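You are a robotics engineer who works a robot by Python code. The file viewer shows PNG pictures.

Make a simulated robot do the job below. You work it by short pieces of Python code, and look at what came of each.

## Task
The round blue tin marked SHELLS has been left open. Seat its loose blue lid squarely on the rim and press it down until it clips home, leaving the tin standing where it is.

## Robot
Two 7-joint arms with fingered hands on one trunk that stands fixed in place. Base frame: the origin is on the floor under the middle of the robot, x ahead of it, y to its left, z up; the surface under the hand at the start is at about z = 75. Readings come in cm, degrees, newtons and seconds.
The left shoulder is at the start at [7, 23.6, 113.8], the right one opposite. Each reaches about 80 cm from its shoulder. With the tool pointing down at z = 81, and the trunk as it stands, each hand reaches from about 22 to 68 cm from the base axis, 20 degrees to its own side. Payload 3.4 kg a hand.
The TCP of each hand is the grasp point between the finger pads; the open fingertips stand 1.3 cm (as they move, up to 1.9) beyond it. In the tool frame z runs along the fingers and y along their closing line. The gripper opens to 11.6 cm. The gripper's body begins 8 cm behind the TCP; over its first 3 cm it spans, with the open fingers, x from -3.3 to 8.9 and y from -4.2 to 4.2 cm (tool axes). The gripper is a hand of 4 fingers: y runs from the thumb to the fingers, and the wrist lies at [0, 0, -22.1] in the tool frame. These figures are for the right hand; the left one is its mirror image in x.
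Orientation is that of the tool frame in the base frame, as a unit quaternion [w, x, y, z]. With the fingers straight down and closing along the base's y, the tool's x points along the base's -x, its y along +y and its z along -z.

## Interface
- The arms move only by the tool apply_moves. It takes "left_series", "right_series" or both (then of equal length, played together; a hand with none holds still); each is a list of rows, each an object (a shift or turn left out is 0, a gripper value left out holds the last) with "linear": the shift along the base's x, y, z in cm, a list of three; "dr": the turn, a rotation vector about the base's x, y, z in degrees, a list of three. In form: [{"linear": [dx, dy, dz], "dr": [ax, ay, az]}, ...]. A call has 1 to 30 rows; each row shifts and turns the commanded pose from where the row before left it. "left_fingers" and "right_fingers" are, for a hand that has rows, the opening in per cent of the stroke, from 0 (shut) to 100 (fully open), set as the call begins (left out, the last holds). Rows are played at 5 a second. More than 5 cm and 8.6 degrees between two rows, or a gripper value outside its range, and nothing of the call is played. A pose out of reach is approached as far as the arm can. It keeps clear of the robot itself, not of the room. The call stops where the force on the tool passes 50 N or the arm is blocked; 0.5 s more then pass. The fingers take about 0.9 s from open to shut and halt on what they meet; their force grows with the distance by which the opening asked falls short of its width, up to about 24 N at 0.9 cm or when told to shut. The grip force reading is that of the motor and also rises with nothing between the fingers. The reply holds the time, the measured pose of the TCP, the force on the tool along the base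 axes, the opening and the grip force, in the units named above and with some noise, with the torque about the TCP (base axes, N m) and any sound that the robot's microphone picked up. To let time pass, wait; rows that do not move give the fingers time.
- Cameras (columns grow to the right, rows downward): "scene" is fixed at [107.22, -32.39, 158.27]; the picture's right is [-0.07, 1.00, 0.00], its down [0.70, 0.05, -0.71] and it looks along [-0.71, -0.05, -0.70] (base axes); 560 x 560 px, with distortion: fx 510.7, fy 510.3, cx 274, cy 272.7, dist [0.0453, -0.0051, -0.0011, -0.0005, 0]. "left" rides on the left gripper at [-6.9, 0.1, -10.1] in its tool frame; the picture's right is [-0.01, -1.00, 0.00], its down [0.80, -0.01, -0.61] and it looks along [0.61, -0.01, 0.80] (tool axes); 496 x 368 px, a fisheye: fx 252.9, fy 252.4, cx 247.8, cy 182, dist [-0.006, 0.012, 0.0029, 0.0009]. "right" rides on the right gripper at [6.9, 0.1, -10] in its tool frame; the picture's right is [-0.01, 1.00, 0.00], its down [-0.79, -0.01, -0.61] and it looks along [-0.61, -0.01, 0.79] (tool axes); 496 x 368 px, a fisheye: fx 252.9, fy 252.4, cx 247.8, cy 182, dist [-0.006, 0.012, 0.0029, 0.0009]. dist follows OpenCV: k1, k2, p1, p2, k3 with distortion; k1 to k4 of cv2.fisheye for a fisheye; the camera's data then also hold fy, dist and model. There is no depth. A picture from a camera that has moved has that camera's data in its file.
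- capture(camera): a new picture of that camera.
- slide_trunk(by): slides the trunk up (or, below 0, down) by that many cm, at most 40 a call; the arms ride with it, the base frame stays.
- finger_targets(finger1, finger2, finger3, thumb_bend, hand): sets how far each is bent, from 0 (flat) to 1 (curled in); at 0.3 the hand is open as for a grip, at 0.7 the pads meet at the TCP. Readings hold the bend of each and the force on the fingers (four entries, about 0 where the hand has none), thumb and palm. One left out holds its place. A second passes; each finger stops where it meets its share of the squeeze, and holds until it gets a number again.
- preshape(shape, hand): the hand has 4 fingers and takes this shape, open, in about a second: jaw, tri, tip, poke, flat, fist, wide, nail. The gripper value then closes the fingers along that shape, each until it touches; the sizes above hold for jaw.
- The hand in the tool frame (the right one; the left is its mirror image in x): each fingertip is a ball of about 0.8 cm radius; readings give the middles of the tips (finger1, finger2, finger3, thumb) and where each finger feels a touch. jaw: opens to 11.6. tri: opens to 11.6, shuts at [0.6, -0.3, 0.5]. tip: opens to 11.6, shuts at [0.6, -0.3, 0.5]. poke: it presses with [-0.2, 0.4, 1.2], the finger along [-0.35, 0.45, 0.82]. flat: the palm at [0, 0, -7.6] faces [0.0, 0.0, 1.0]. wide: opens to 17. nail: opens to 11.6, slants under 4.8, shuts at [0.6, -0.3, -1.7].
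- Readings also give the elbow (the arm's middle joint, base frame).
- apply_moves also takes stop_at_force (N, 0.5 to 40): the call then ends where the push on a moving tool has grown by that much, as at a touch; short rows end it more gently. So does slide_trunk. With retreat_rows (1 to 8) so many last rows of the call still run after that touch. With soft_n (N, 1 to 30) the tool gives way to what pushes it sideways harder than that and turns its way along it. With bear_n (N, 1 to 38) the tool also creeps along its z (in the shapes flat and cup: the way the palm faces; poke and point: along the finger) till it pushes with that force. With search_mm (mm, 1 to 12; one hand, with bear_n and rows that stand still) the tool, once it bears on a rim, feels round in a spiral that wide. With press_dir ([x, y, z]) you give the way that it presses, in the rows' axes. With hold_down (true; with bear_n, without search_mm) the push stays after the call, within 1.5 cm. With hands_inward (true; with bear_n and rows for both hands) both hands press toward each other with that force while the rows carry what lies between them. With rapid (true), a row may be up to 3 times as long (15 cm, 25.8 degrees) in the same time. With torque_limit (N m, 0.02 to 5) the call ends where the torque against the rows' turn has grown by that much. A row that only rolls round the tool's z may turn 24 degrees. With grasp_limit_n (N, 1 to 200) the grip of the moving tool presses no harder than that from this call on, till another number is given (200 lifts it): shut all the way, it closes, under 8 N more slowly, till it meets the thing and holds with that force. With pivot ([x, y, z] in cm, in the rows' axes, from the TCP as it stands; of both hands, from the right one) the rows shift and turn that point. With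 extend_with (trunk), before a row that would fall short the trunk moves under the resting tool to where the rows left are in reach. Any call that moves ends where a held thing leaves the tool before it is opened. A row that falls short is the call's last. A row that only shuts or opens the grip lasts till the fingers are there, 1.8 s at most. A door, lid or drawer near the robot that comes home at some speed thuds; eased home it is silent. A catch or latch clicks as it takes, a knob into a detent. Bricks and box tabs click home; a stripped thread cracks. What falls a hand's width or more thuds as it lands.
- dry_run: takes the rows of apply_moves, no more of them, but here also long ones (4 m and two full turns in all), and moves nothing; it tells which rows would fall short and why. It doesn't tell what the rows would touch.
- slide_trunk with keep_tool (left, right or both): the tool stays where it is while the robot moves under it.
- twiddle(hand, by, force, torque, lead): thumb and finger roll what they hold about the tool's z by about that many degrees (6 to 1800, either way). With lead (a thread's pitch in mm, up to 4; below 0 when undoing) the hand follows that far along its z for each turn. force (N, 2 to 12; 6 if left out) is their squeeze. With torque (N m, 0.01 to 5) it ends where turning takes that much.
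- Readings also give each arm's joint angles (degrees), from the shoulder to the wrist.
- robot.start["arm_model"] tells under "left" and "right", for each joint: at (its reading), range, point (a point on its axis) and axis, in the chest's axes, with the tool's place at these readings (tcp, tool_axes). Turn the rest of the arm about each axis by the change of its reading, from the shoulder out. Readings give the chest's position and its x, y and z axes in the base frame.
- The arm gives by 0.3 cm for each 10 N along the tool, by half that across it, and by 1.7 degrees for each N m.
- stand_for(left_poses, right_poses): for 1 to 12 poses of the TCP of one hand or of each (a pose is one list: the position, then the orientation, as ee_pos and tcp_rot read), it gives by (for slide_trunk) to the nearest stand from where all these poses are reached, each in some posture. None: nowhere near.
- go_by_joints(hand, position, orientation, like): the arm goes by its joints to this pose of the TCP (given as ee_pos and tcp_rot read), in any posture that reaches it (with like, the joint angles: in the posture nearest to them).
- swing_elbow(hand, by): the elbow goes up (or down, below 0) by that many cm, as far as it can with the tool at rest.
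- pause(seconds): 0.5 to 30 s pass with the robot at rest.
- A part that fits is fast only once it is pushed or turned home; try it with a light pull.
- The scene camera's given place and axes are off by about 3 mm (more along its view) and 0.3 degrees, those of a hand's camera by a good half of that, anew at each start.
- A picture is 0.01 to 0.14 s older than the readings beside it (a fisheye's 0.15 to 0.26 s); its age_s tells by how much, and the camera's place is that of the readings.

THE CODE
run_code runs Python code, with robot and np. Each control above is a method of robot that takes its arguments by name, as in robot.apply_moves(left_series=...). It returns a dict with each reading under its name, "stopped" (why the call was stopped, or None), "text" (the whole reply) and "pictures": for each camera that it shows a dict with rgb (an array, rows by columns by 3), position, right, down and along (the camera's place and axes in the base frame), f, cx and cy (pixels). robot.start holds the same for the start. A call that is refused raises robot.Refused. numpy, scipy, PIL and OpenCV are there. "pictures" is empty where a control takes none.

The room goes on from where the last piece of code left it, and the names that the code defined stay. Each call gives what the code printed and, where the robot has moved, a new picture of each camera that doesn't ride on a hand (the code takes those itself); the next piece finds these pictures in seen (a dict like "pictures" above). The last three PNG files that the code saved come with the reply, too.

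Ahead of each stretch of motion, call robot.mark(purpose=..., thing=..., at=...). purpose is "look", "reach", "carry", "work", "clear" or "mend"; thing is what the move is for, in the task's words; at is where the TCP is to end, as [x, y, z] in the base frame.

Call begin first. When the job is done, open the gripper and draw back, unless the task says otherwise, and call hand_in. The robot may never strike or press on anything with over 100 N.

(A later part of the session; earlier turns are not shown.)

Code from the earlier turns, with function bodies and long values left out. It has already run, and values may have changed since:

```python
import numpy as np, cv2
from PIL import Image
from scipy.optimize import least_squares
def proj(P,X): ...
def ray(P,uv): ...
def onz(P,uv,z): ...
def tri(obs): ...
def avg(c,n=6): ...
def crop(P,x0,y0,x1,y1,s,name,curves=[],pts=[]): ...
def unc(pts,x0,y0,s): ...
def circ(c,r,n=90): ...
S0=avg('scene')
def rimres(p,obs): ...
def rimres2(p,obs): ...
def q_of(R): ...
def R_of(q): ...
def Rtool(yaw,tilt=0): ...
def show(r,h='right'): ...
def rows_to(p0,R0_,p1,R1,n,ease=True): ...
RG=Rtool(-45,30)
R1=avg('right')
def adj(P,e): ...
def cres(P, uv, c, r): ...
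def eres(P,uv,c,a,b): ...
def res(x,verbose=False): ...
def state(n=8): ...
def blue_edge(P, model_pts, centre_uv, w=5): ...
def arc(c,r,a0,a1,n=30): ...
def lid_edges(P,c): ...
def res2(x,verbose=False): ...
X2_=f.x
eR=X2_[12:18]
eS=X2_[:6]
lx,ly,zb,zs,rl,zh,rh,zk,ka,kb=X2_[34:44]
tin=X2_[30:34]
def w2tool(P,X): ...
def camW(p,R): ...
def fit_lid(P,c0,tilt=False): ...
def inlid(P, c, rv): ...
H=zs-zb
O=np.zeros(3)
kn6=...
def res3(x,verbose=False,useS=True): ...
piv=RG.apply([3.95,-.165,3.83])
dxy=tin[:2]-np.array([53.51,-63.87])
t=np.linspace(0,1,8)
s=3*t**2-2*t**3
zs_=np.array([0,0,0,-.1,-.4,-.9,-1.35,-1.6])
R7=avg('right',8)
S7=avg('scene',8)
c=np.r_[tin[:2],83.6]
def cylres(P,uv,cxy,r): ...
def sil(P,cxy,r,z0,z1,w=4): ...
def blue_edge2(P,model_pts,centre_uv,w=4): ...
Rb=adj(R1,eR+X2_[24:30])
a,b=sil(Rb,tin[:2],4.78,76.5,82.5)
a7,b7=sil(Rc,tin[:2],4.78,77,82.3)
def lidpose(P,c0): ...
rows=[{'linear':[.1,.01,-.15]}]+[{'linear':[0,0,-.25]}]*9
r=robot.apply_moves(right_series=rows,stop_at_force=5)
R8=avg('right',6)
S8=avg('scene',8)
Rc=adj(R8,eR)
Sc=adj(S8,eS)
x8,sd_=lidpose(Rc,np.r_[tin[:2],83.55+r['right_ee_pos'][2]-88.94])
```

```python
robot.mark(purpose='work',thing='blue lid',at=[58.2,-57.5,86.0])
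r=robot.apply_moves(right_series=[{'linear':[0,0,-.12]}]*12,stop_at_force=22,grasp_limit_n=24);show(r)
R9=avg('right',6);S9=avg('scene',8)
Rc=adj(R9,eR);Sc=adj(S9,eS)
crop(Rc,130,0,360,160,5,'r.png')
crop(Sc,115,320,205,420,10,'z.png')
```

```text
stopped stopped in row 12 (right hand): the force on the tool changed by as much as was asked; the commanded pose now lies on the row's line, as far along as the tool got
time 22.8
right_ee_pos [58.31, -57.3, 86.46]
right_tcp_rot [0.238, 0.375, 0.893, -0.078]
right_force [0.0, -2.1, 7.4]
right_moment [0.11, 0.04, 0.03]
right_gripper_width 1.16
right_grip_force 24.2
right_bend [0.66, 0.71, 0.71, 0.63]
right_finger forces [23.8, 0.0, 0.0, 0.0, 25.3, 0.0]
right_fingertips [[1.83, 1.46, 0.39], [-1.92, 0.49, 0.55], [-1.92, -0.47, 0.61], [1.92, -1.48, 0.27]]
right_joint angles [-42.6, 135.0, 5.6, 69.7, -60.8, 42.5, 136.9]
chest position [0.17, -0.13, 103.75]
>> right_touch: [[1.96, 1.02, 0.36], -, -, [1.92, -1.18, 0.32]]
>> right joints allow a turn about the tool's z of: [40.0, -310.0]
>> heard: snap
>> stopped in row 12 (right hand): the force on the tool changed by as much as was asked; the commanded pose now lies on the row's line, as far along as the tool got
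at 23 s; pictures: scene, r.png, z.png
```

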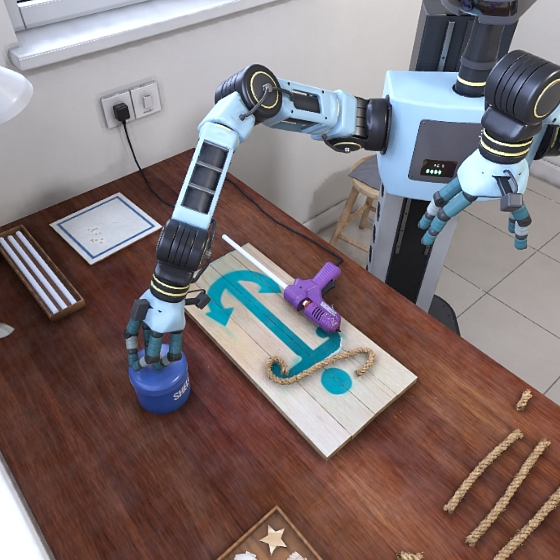

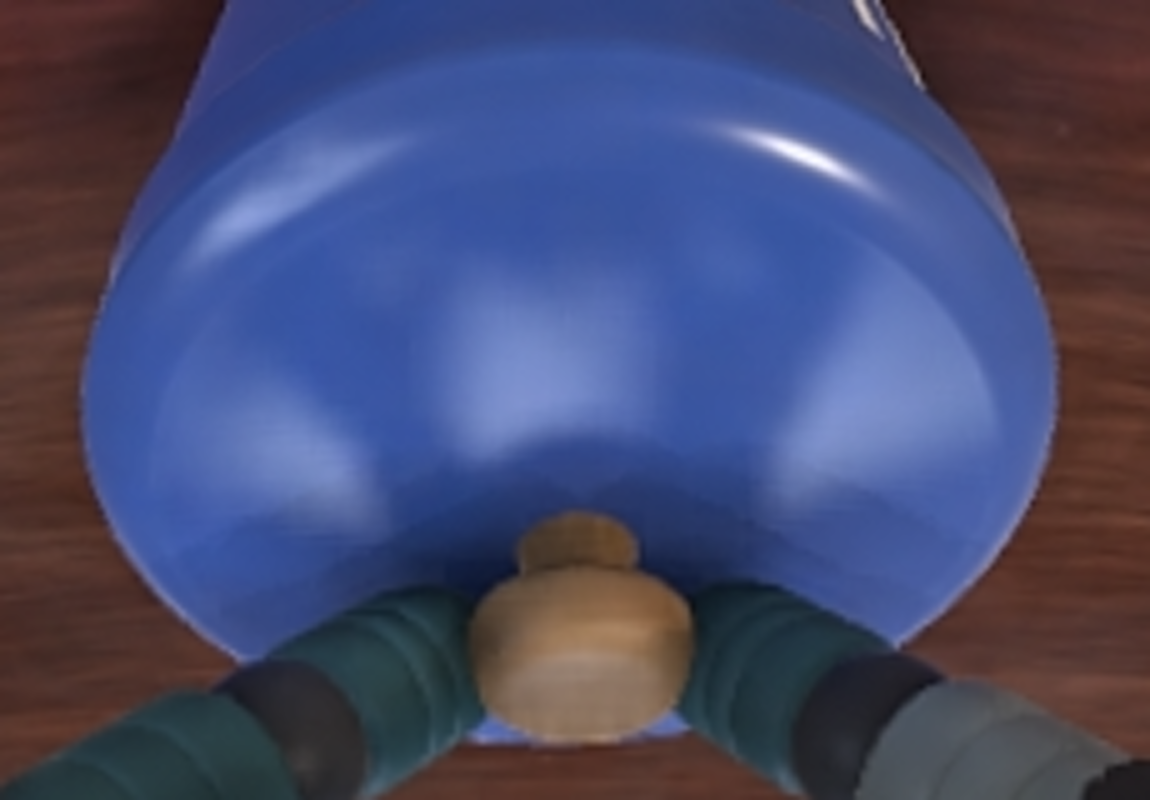

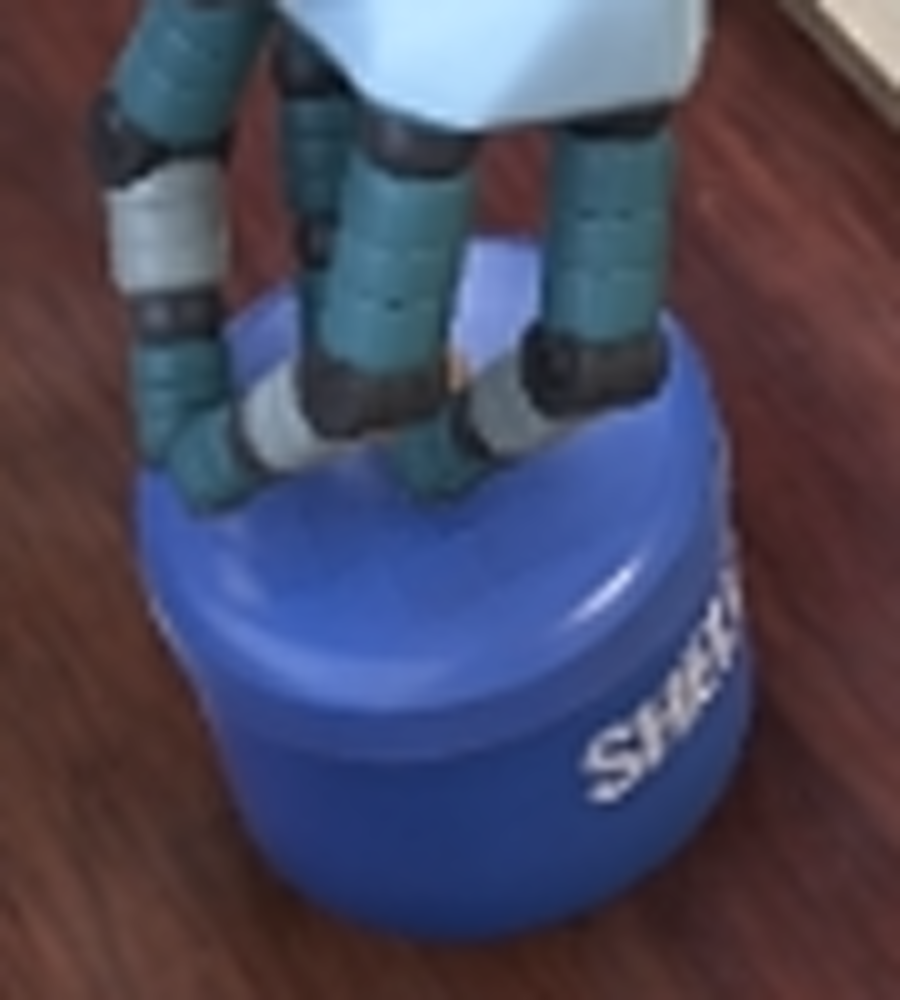

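```python
p=np.array(r['right_ee_pos']);d=np.array([-7,6,12.])
rows=[{'linear':[0,0,.1]},{'linear':[0,0,0]},{'linear':[0,0,.1]},{'linear':[-.1,.1,.8]},{'linear':[-.4,.35,1.8]},{'linear':[-1.2,1,2.6]},{'linear':[-1.8,1.5,2.7]},{'linear':[-1.9,1.6,2.2]},{'linear':[-1.2,1.1,1.3]},{'linear':[-.4,.35,.4]}]
t_=robot.dry_run(right_series=rows)['text'];print(t_)
if t_.startswith('every row'):
    robot.mark(purpose='clear',thing='blue lid',at=[float(v) for v in p+d])
    r=robot.apply_moves(right_series=rows,right_fingers=70);show(r)
    R10=avg('right',6);S10=avg('scene',8)
    Rc=adj(R10,eR);Sc=adj(S10,eS);c=np.r_[tin[:2],81.33]
    crop(Rc,130,0,380,160,4,'r.png',[circ(c,rl),circ(c+[0,0,H],rl),circ(c+[0,0,zk-zb],ka,30)])
    crop(Sc,115,320,205,420,10,'z.png',[circ(c,rl),circ(c+[0,0,H],rl),circ(c+[0,0,zk-zb],ka,30),circ(np.r_[tin[:2],75],4.8)])
```

```text
every row is in reach
right fingertips at the last pose, as now bent (base frame): [[51.3, -49.4, 96.9], [53.0, -52.5, 98.7], [52.3, -53.2, 98.6], [49.2, -51.4, 96.9]]
stopped None
time 25.4
right_ee_pos [51.28, -51.47, 98.09]
right_tcp_rot [0.238, 0.376, 0.892, -0.081]
right_force [-0.2, 0.6, 0.9]
right_moment [-0.01, -0.01, -0.01]
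right_gripper_width 8.2
right_grip_force 0.1
right_bend [0.42, 0.42, 0.42, 0.42]
right_finger forces [0.1, 0.1, 0.0, 0.0, 0.0, 0.0]
right_fingertips [[1.94, 4.87, 0.54], [-1.91, 4.75, 0.51], [-1.92, -4.86, 0.5], [1.78, -4.93, 0.45]]
right_joint angles [-8.8, 133.5, -0.3, 94.1, -70.7, 58.6, 147.5]
chest position [0.27, -0.2, 103.93]
>> right joints allow a turn about the tool's z of: [30.0, -320.0]
at 25 s; pictures: scene, r.png, z.png
```

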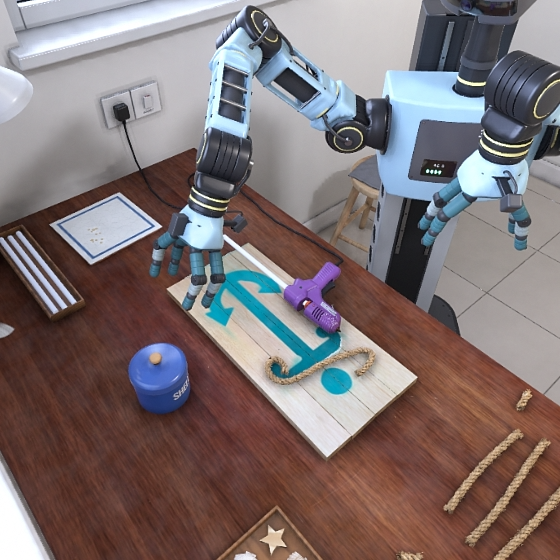

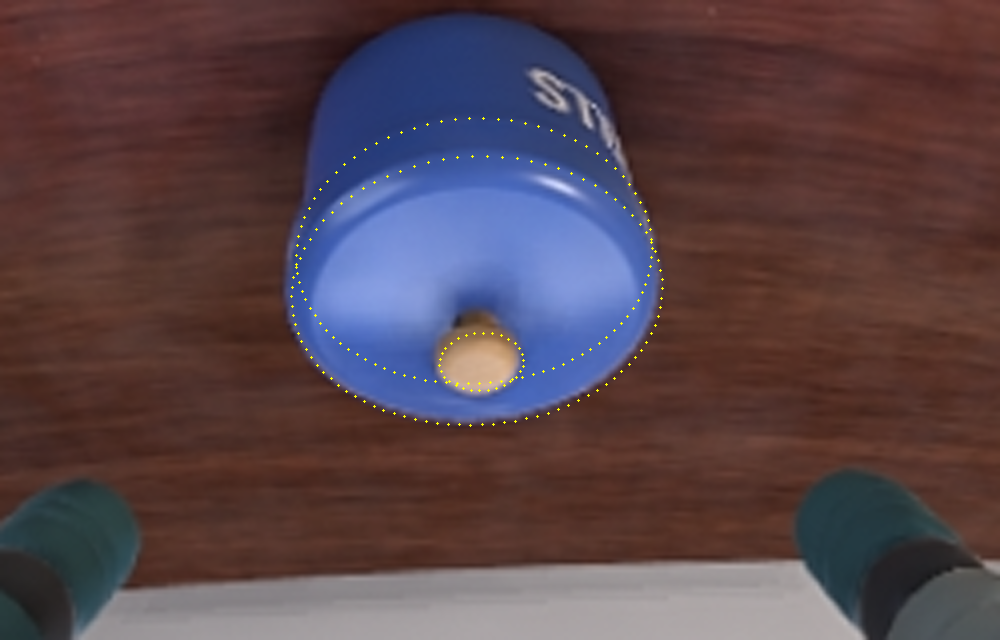

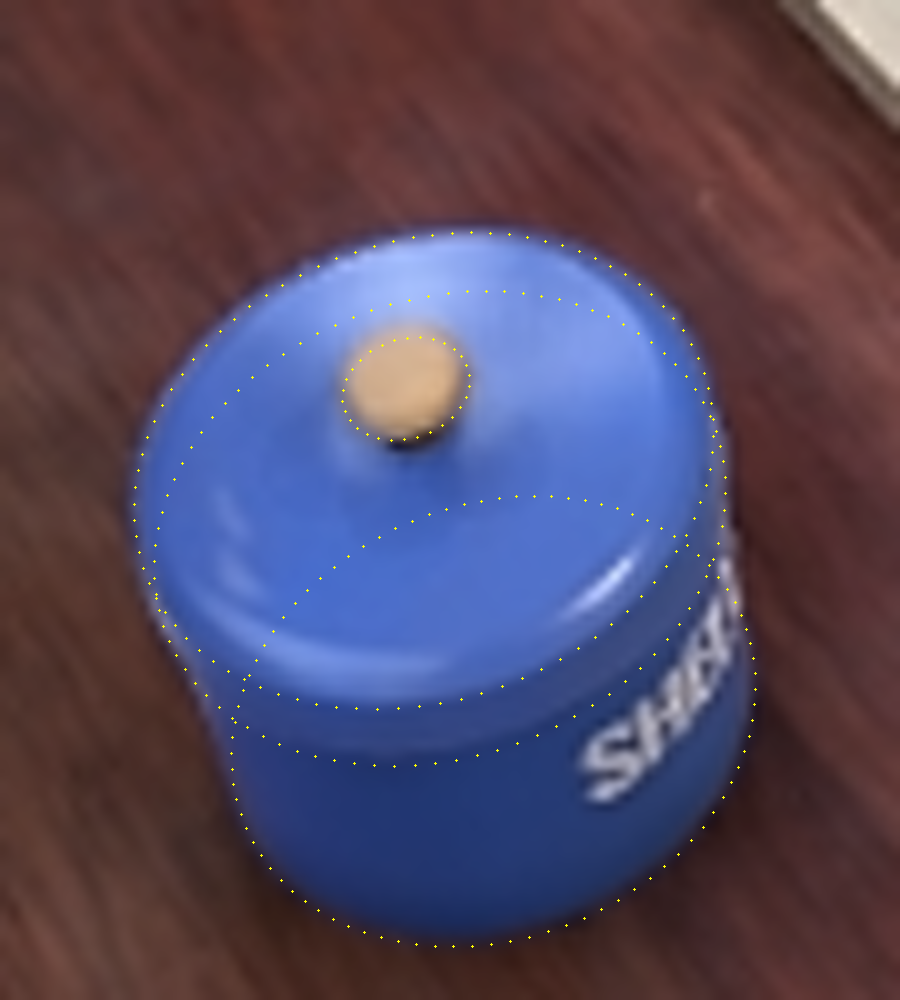

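```python
S11=avg('scene',12)
ims=[cv2.resize(P['rgb'][335:420,122:197],None,fx=6,fy=6,interpolation=cv2.INTER_CUBIC) for P in (S8,S9,S11)]
im=np.hstack(ims);im=np.clip(im.astype(float)*1.3,0,255).astype(np.uint8)
Image.fromarray(im).save('z.png')
for P in (S7,S8,S9,S10,S11):
    print(P['rgb'][380:402,152:157].astype(float).mean((1,2)).round(0))
for P in (S7,S8,S9,S10,S11):
    print(P['rgb'][338:349,163:167,2].astype(float).mean(1).round(0))
for P in (S0,S7,S8,S9,S10,S11):
    print(P['rgb'][408:418,158:163,2].astype(float).mean(1).round(0))
R11=avg('right',10)
crop(R11,190,0,310,115,9,'r.png')
print(r['text'])
```

```text
[131. 127. 113.  88.  87.  86.  85.  82.  72.  95.  79.  70.  72.  72.  72.  71.  70.  70.  71.  71.  70.  70.]
[108. 109. 113. 115. 117. 120. 133. 136. 133. 129. 120.  90.  84.  84.  84.  86.  70.  64.  65.  66.  66.  66.]
[107. 109. 112. 114. 116. 119. 132. 136. 134. 130. 119.  89.  83.  83.  83.  85.  69.  64.  64.  66.  66.  66.]
[129. 129. 129. 129. 129. 143. 151. 141. 132. 124.  96.  82.  83.  81.  82.  72.  64.  64.  65.  67.  67.  67.]
[129. 129. 129. 129. 129. 143. 151. 141. 132. 124.  96.  82.  83.  80.  82.  71.  64.  64.  66.  67.  67.  67.]
[200. 199. 198. 195. 175. 146. 128. 100.  84.  85.  92.]
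[ 53.  52.  51.  52.  59.  94. 161. 199. 205. 206. 209.]
[ 54.  54.  52.  52.  59.  94. 165. 202. 208. 208. 210.]
[ 57.  56.  56.  60.  85. 165. 218. 232. 232. 229. 232.]
[ 56.  56.  56.  60.  85. 164. 218. 232. 232. 229. 232.]
[108. 104.  99.  94.  85.  67.  43.  31.  29.  30.]
[108. 104.  99.  94.  85.  67.  43.  30.  29.  30.]
[107. 105.  99.  95.  86.  69.  45.  32.  29.  30.]
[107. 104.  99.  94.  86.  69.  44.  32.  29.  30.]
[108. 104.  99.  94.  85.  67.  43.  30.  29.  30.]
[108. 104.  99.  94.  85.  66.  42.  30.  29.  30.]
time: 25.4
left_ee_pos: [47.02, -7.0, 108.61]
left_tcp_rot: [-0.001, 0.001, 1.0, 0.001]
left_force: [-0.7, 0.1, -0.7]
left_moment: [0.02, -0.03, -0.01]
left_gripper_width: 11.58
left_grip_force: 0.0
left_shape: jaw
left_bend: [0.3, 0.3, 0.3, 0.3]
left_finger forces: [0.1, 0.1, 0.0, 0.1, 0.0, 0.0]
left_fingertips: [[-1.93, 6.56, 0.57], [1.94, 6.59, 0.48], [1.93, -6.59, 0.55], [-1.95, -6.58, 0.43]]
left_joint angles: [120.5, -14.8, -80.0, 34.2, -73.6, 114.8, -34.8]
left_elbow: [28.9, 14.0, 117.23]
right_ee_pos: [51.28, -51.47, 98.09]
right_tcp_rot: [0.238, 0.376, 0.892, -0.081]
right_force: [-0.2, 0.6, 0.9]
right_moment: [-0.01, -0.01, -0.01]
right_gripper_width: 8.2
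right_grip_force: 0.1
right_shape: tip
right_bend: [0.42, 0.42, 0.42, 0.42]
right_finger forces: [0.1, 0.1, 0.0, 0.0, 0.0, 0.0]
right_fingertips: [[1.94, 4.87, 0.54], [-1.91, 4.75, 0.51], [-1.92, -4.86, 0.5], [1.78, -4.93, 0.45]]
right_joint angles: [-8.8, 133.5, -0.3, 94.1, -70.7, 58.6, 147.5]
right_elbow: [12.99, -43.5, 122.03]
right joints allow a turn about the tool's z of: [30.0, -320.0]
trunk travel left (down, up): [-54.5, 39.5]
chest position: [0.27, -0.2, 103.93]
chest axes: [[1.0, 0.0, -0.0026], [0.0, 1.0, 0.0019], [0.0026, -0.0019, 1.0]]
at 25 s; pictures: z.png, r.png
```

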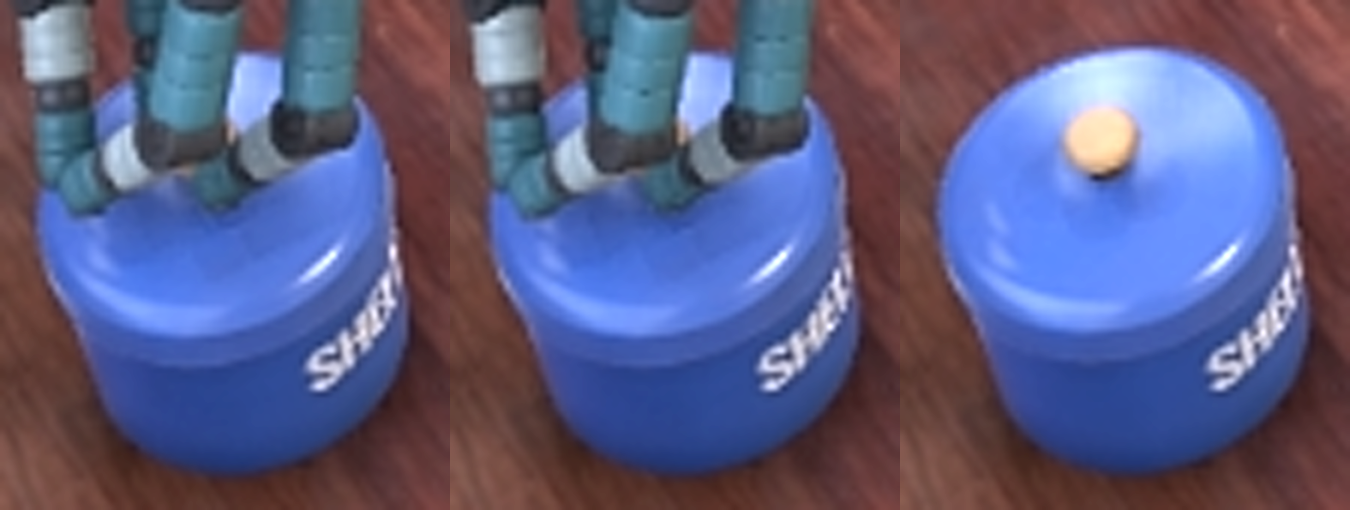

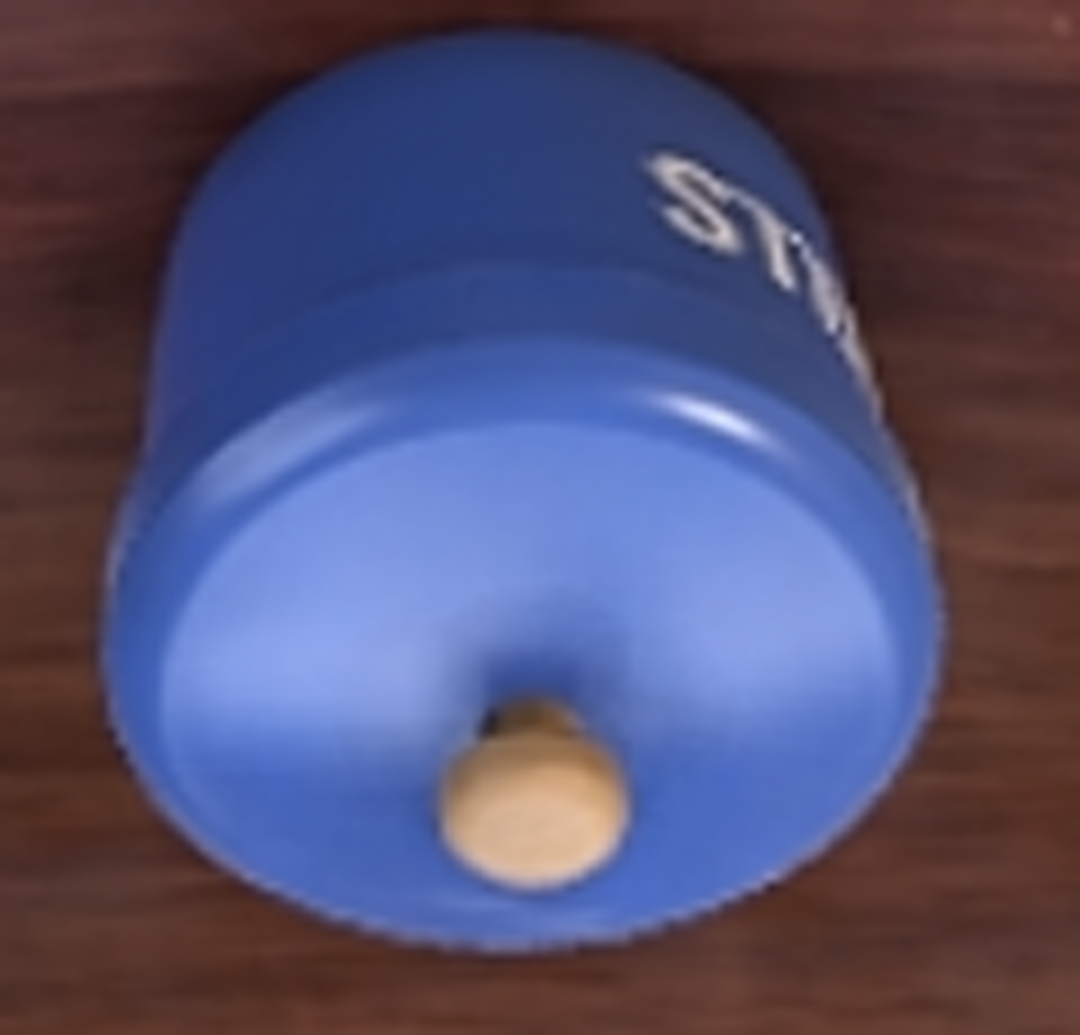

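```python
Rc=adj(R11,eR);Sc=adj(S11,eS)
far11=unc([(101,640),(112,725),(160,800),(240,872),(340,922),(430,945),(520,952),(630,940),(740,900),(840,830),(910,745),(944,650),(940,580)],190,0,9)
sk11=unc([(540,335),(440,344),(340,377),(240,440),(640,346),(740,383),(830,445)],190,0,9)
sh11=unc([(540,421),(440,432),(340,468),(240,540),(180,625),(162,700),(640,434),(740,475),(830,548),(885,635)],190,0,9)
kn11=unc([(439,803),(452,850),(490,880),(535,888),(585,876),(620,840),(629,800),(615,760),(580,735),(480,738),(450,765)],190,0,9)
base11=unc([(510,27),(420,38),(330,76),(250,140),(600,42),(690,85),(770,160)],190,0,9)
def res4(x):
    Q=inlid(Rc,x[:3],x[3:5])
    return np.r_[cres(Q,far11,O+[0,0,H],rl),cres(Q,sk11,O+[0,0,H],rl)*.4,cres(Q,sh11,O+[0,0,zh-zb],rh),eres(Q,kn11,O+[0,0,zk-zb],ka,kb)]
f=least_squares(res4,np.r_[tin[:2],81.6,0,0]);print('lid',f.x,np.std(f.fun))
a,b=sil(Rc,tin[:2],4.8,76,80.5)
g=least_squares(lambda q:np.r_[cylres(Rc,np.vstack([a,b]),q,4.82)*15,cres(Rc,base11,np.r_[q,75.0],4.78)],tin[:2],loss='soft_l1');print('tin',g.x,'at start',tin[:2])
d=cv2.absdiff(cv2.GaussianBlur(S0['rgb'],(0,0),1),cv2.GaussianBlur(S11['rgb'],(0,0),1))
Image.fromarray(np.hstack([S11['rgb'],np.clip(d.astype(int)*3,0,255).astype(np.uint8)])).save('z.png')
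```

```text
lid [ 56.729 -56.225  81.464   0.351   0.323] 0.4026846334362867
tin [ 56.773 -56.261] at start [ 57.033 -56.357]
at 25 s; pictures: z.png
```

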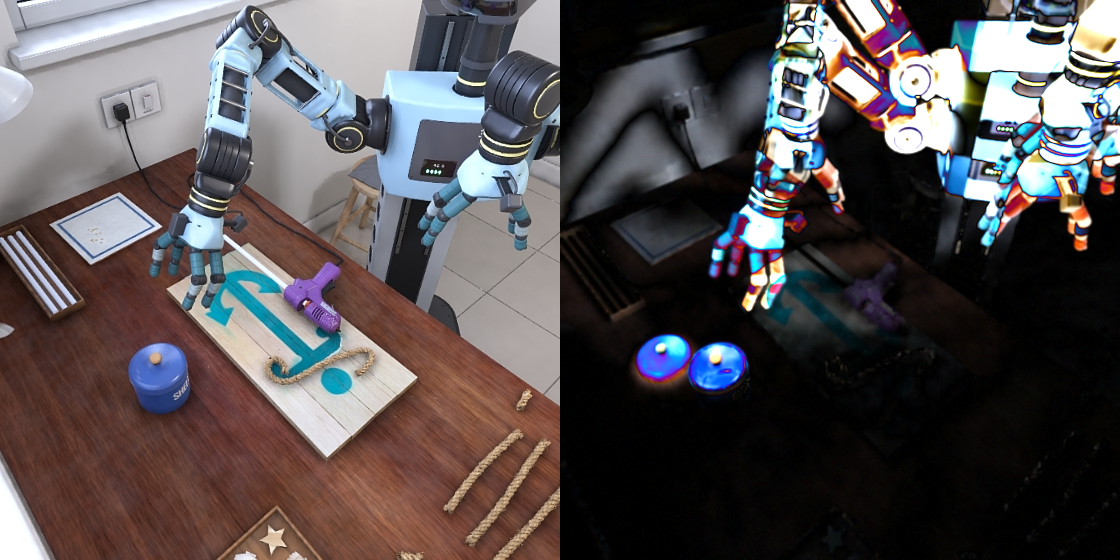

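Request:
hand_in()

```text
Handed in.
```

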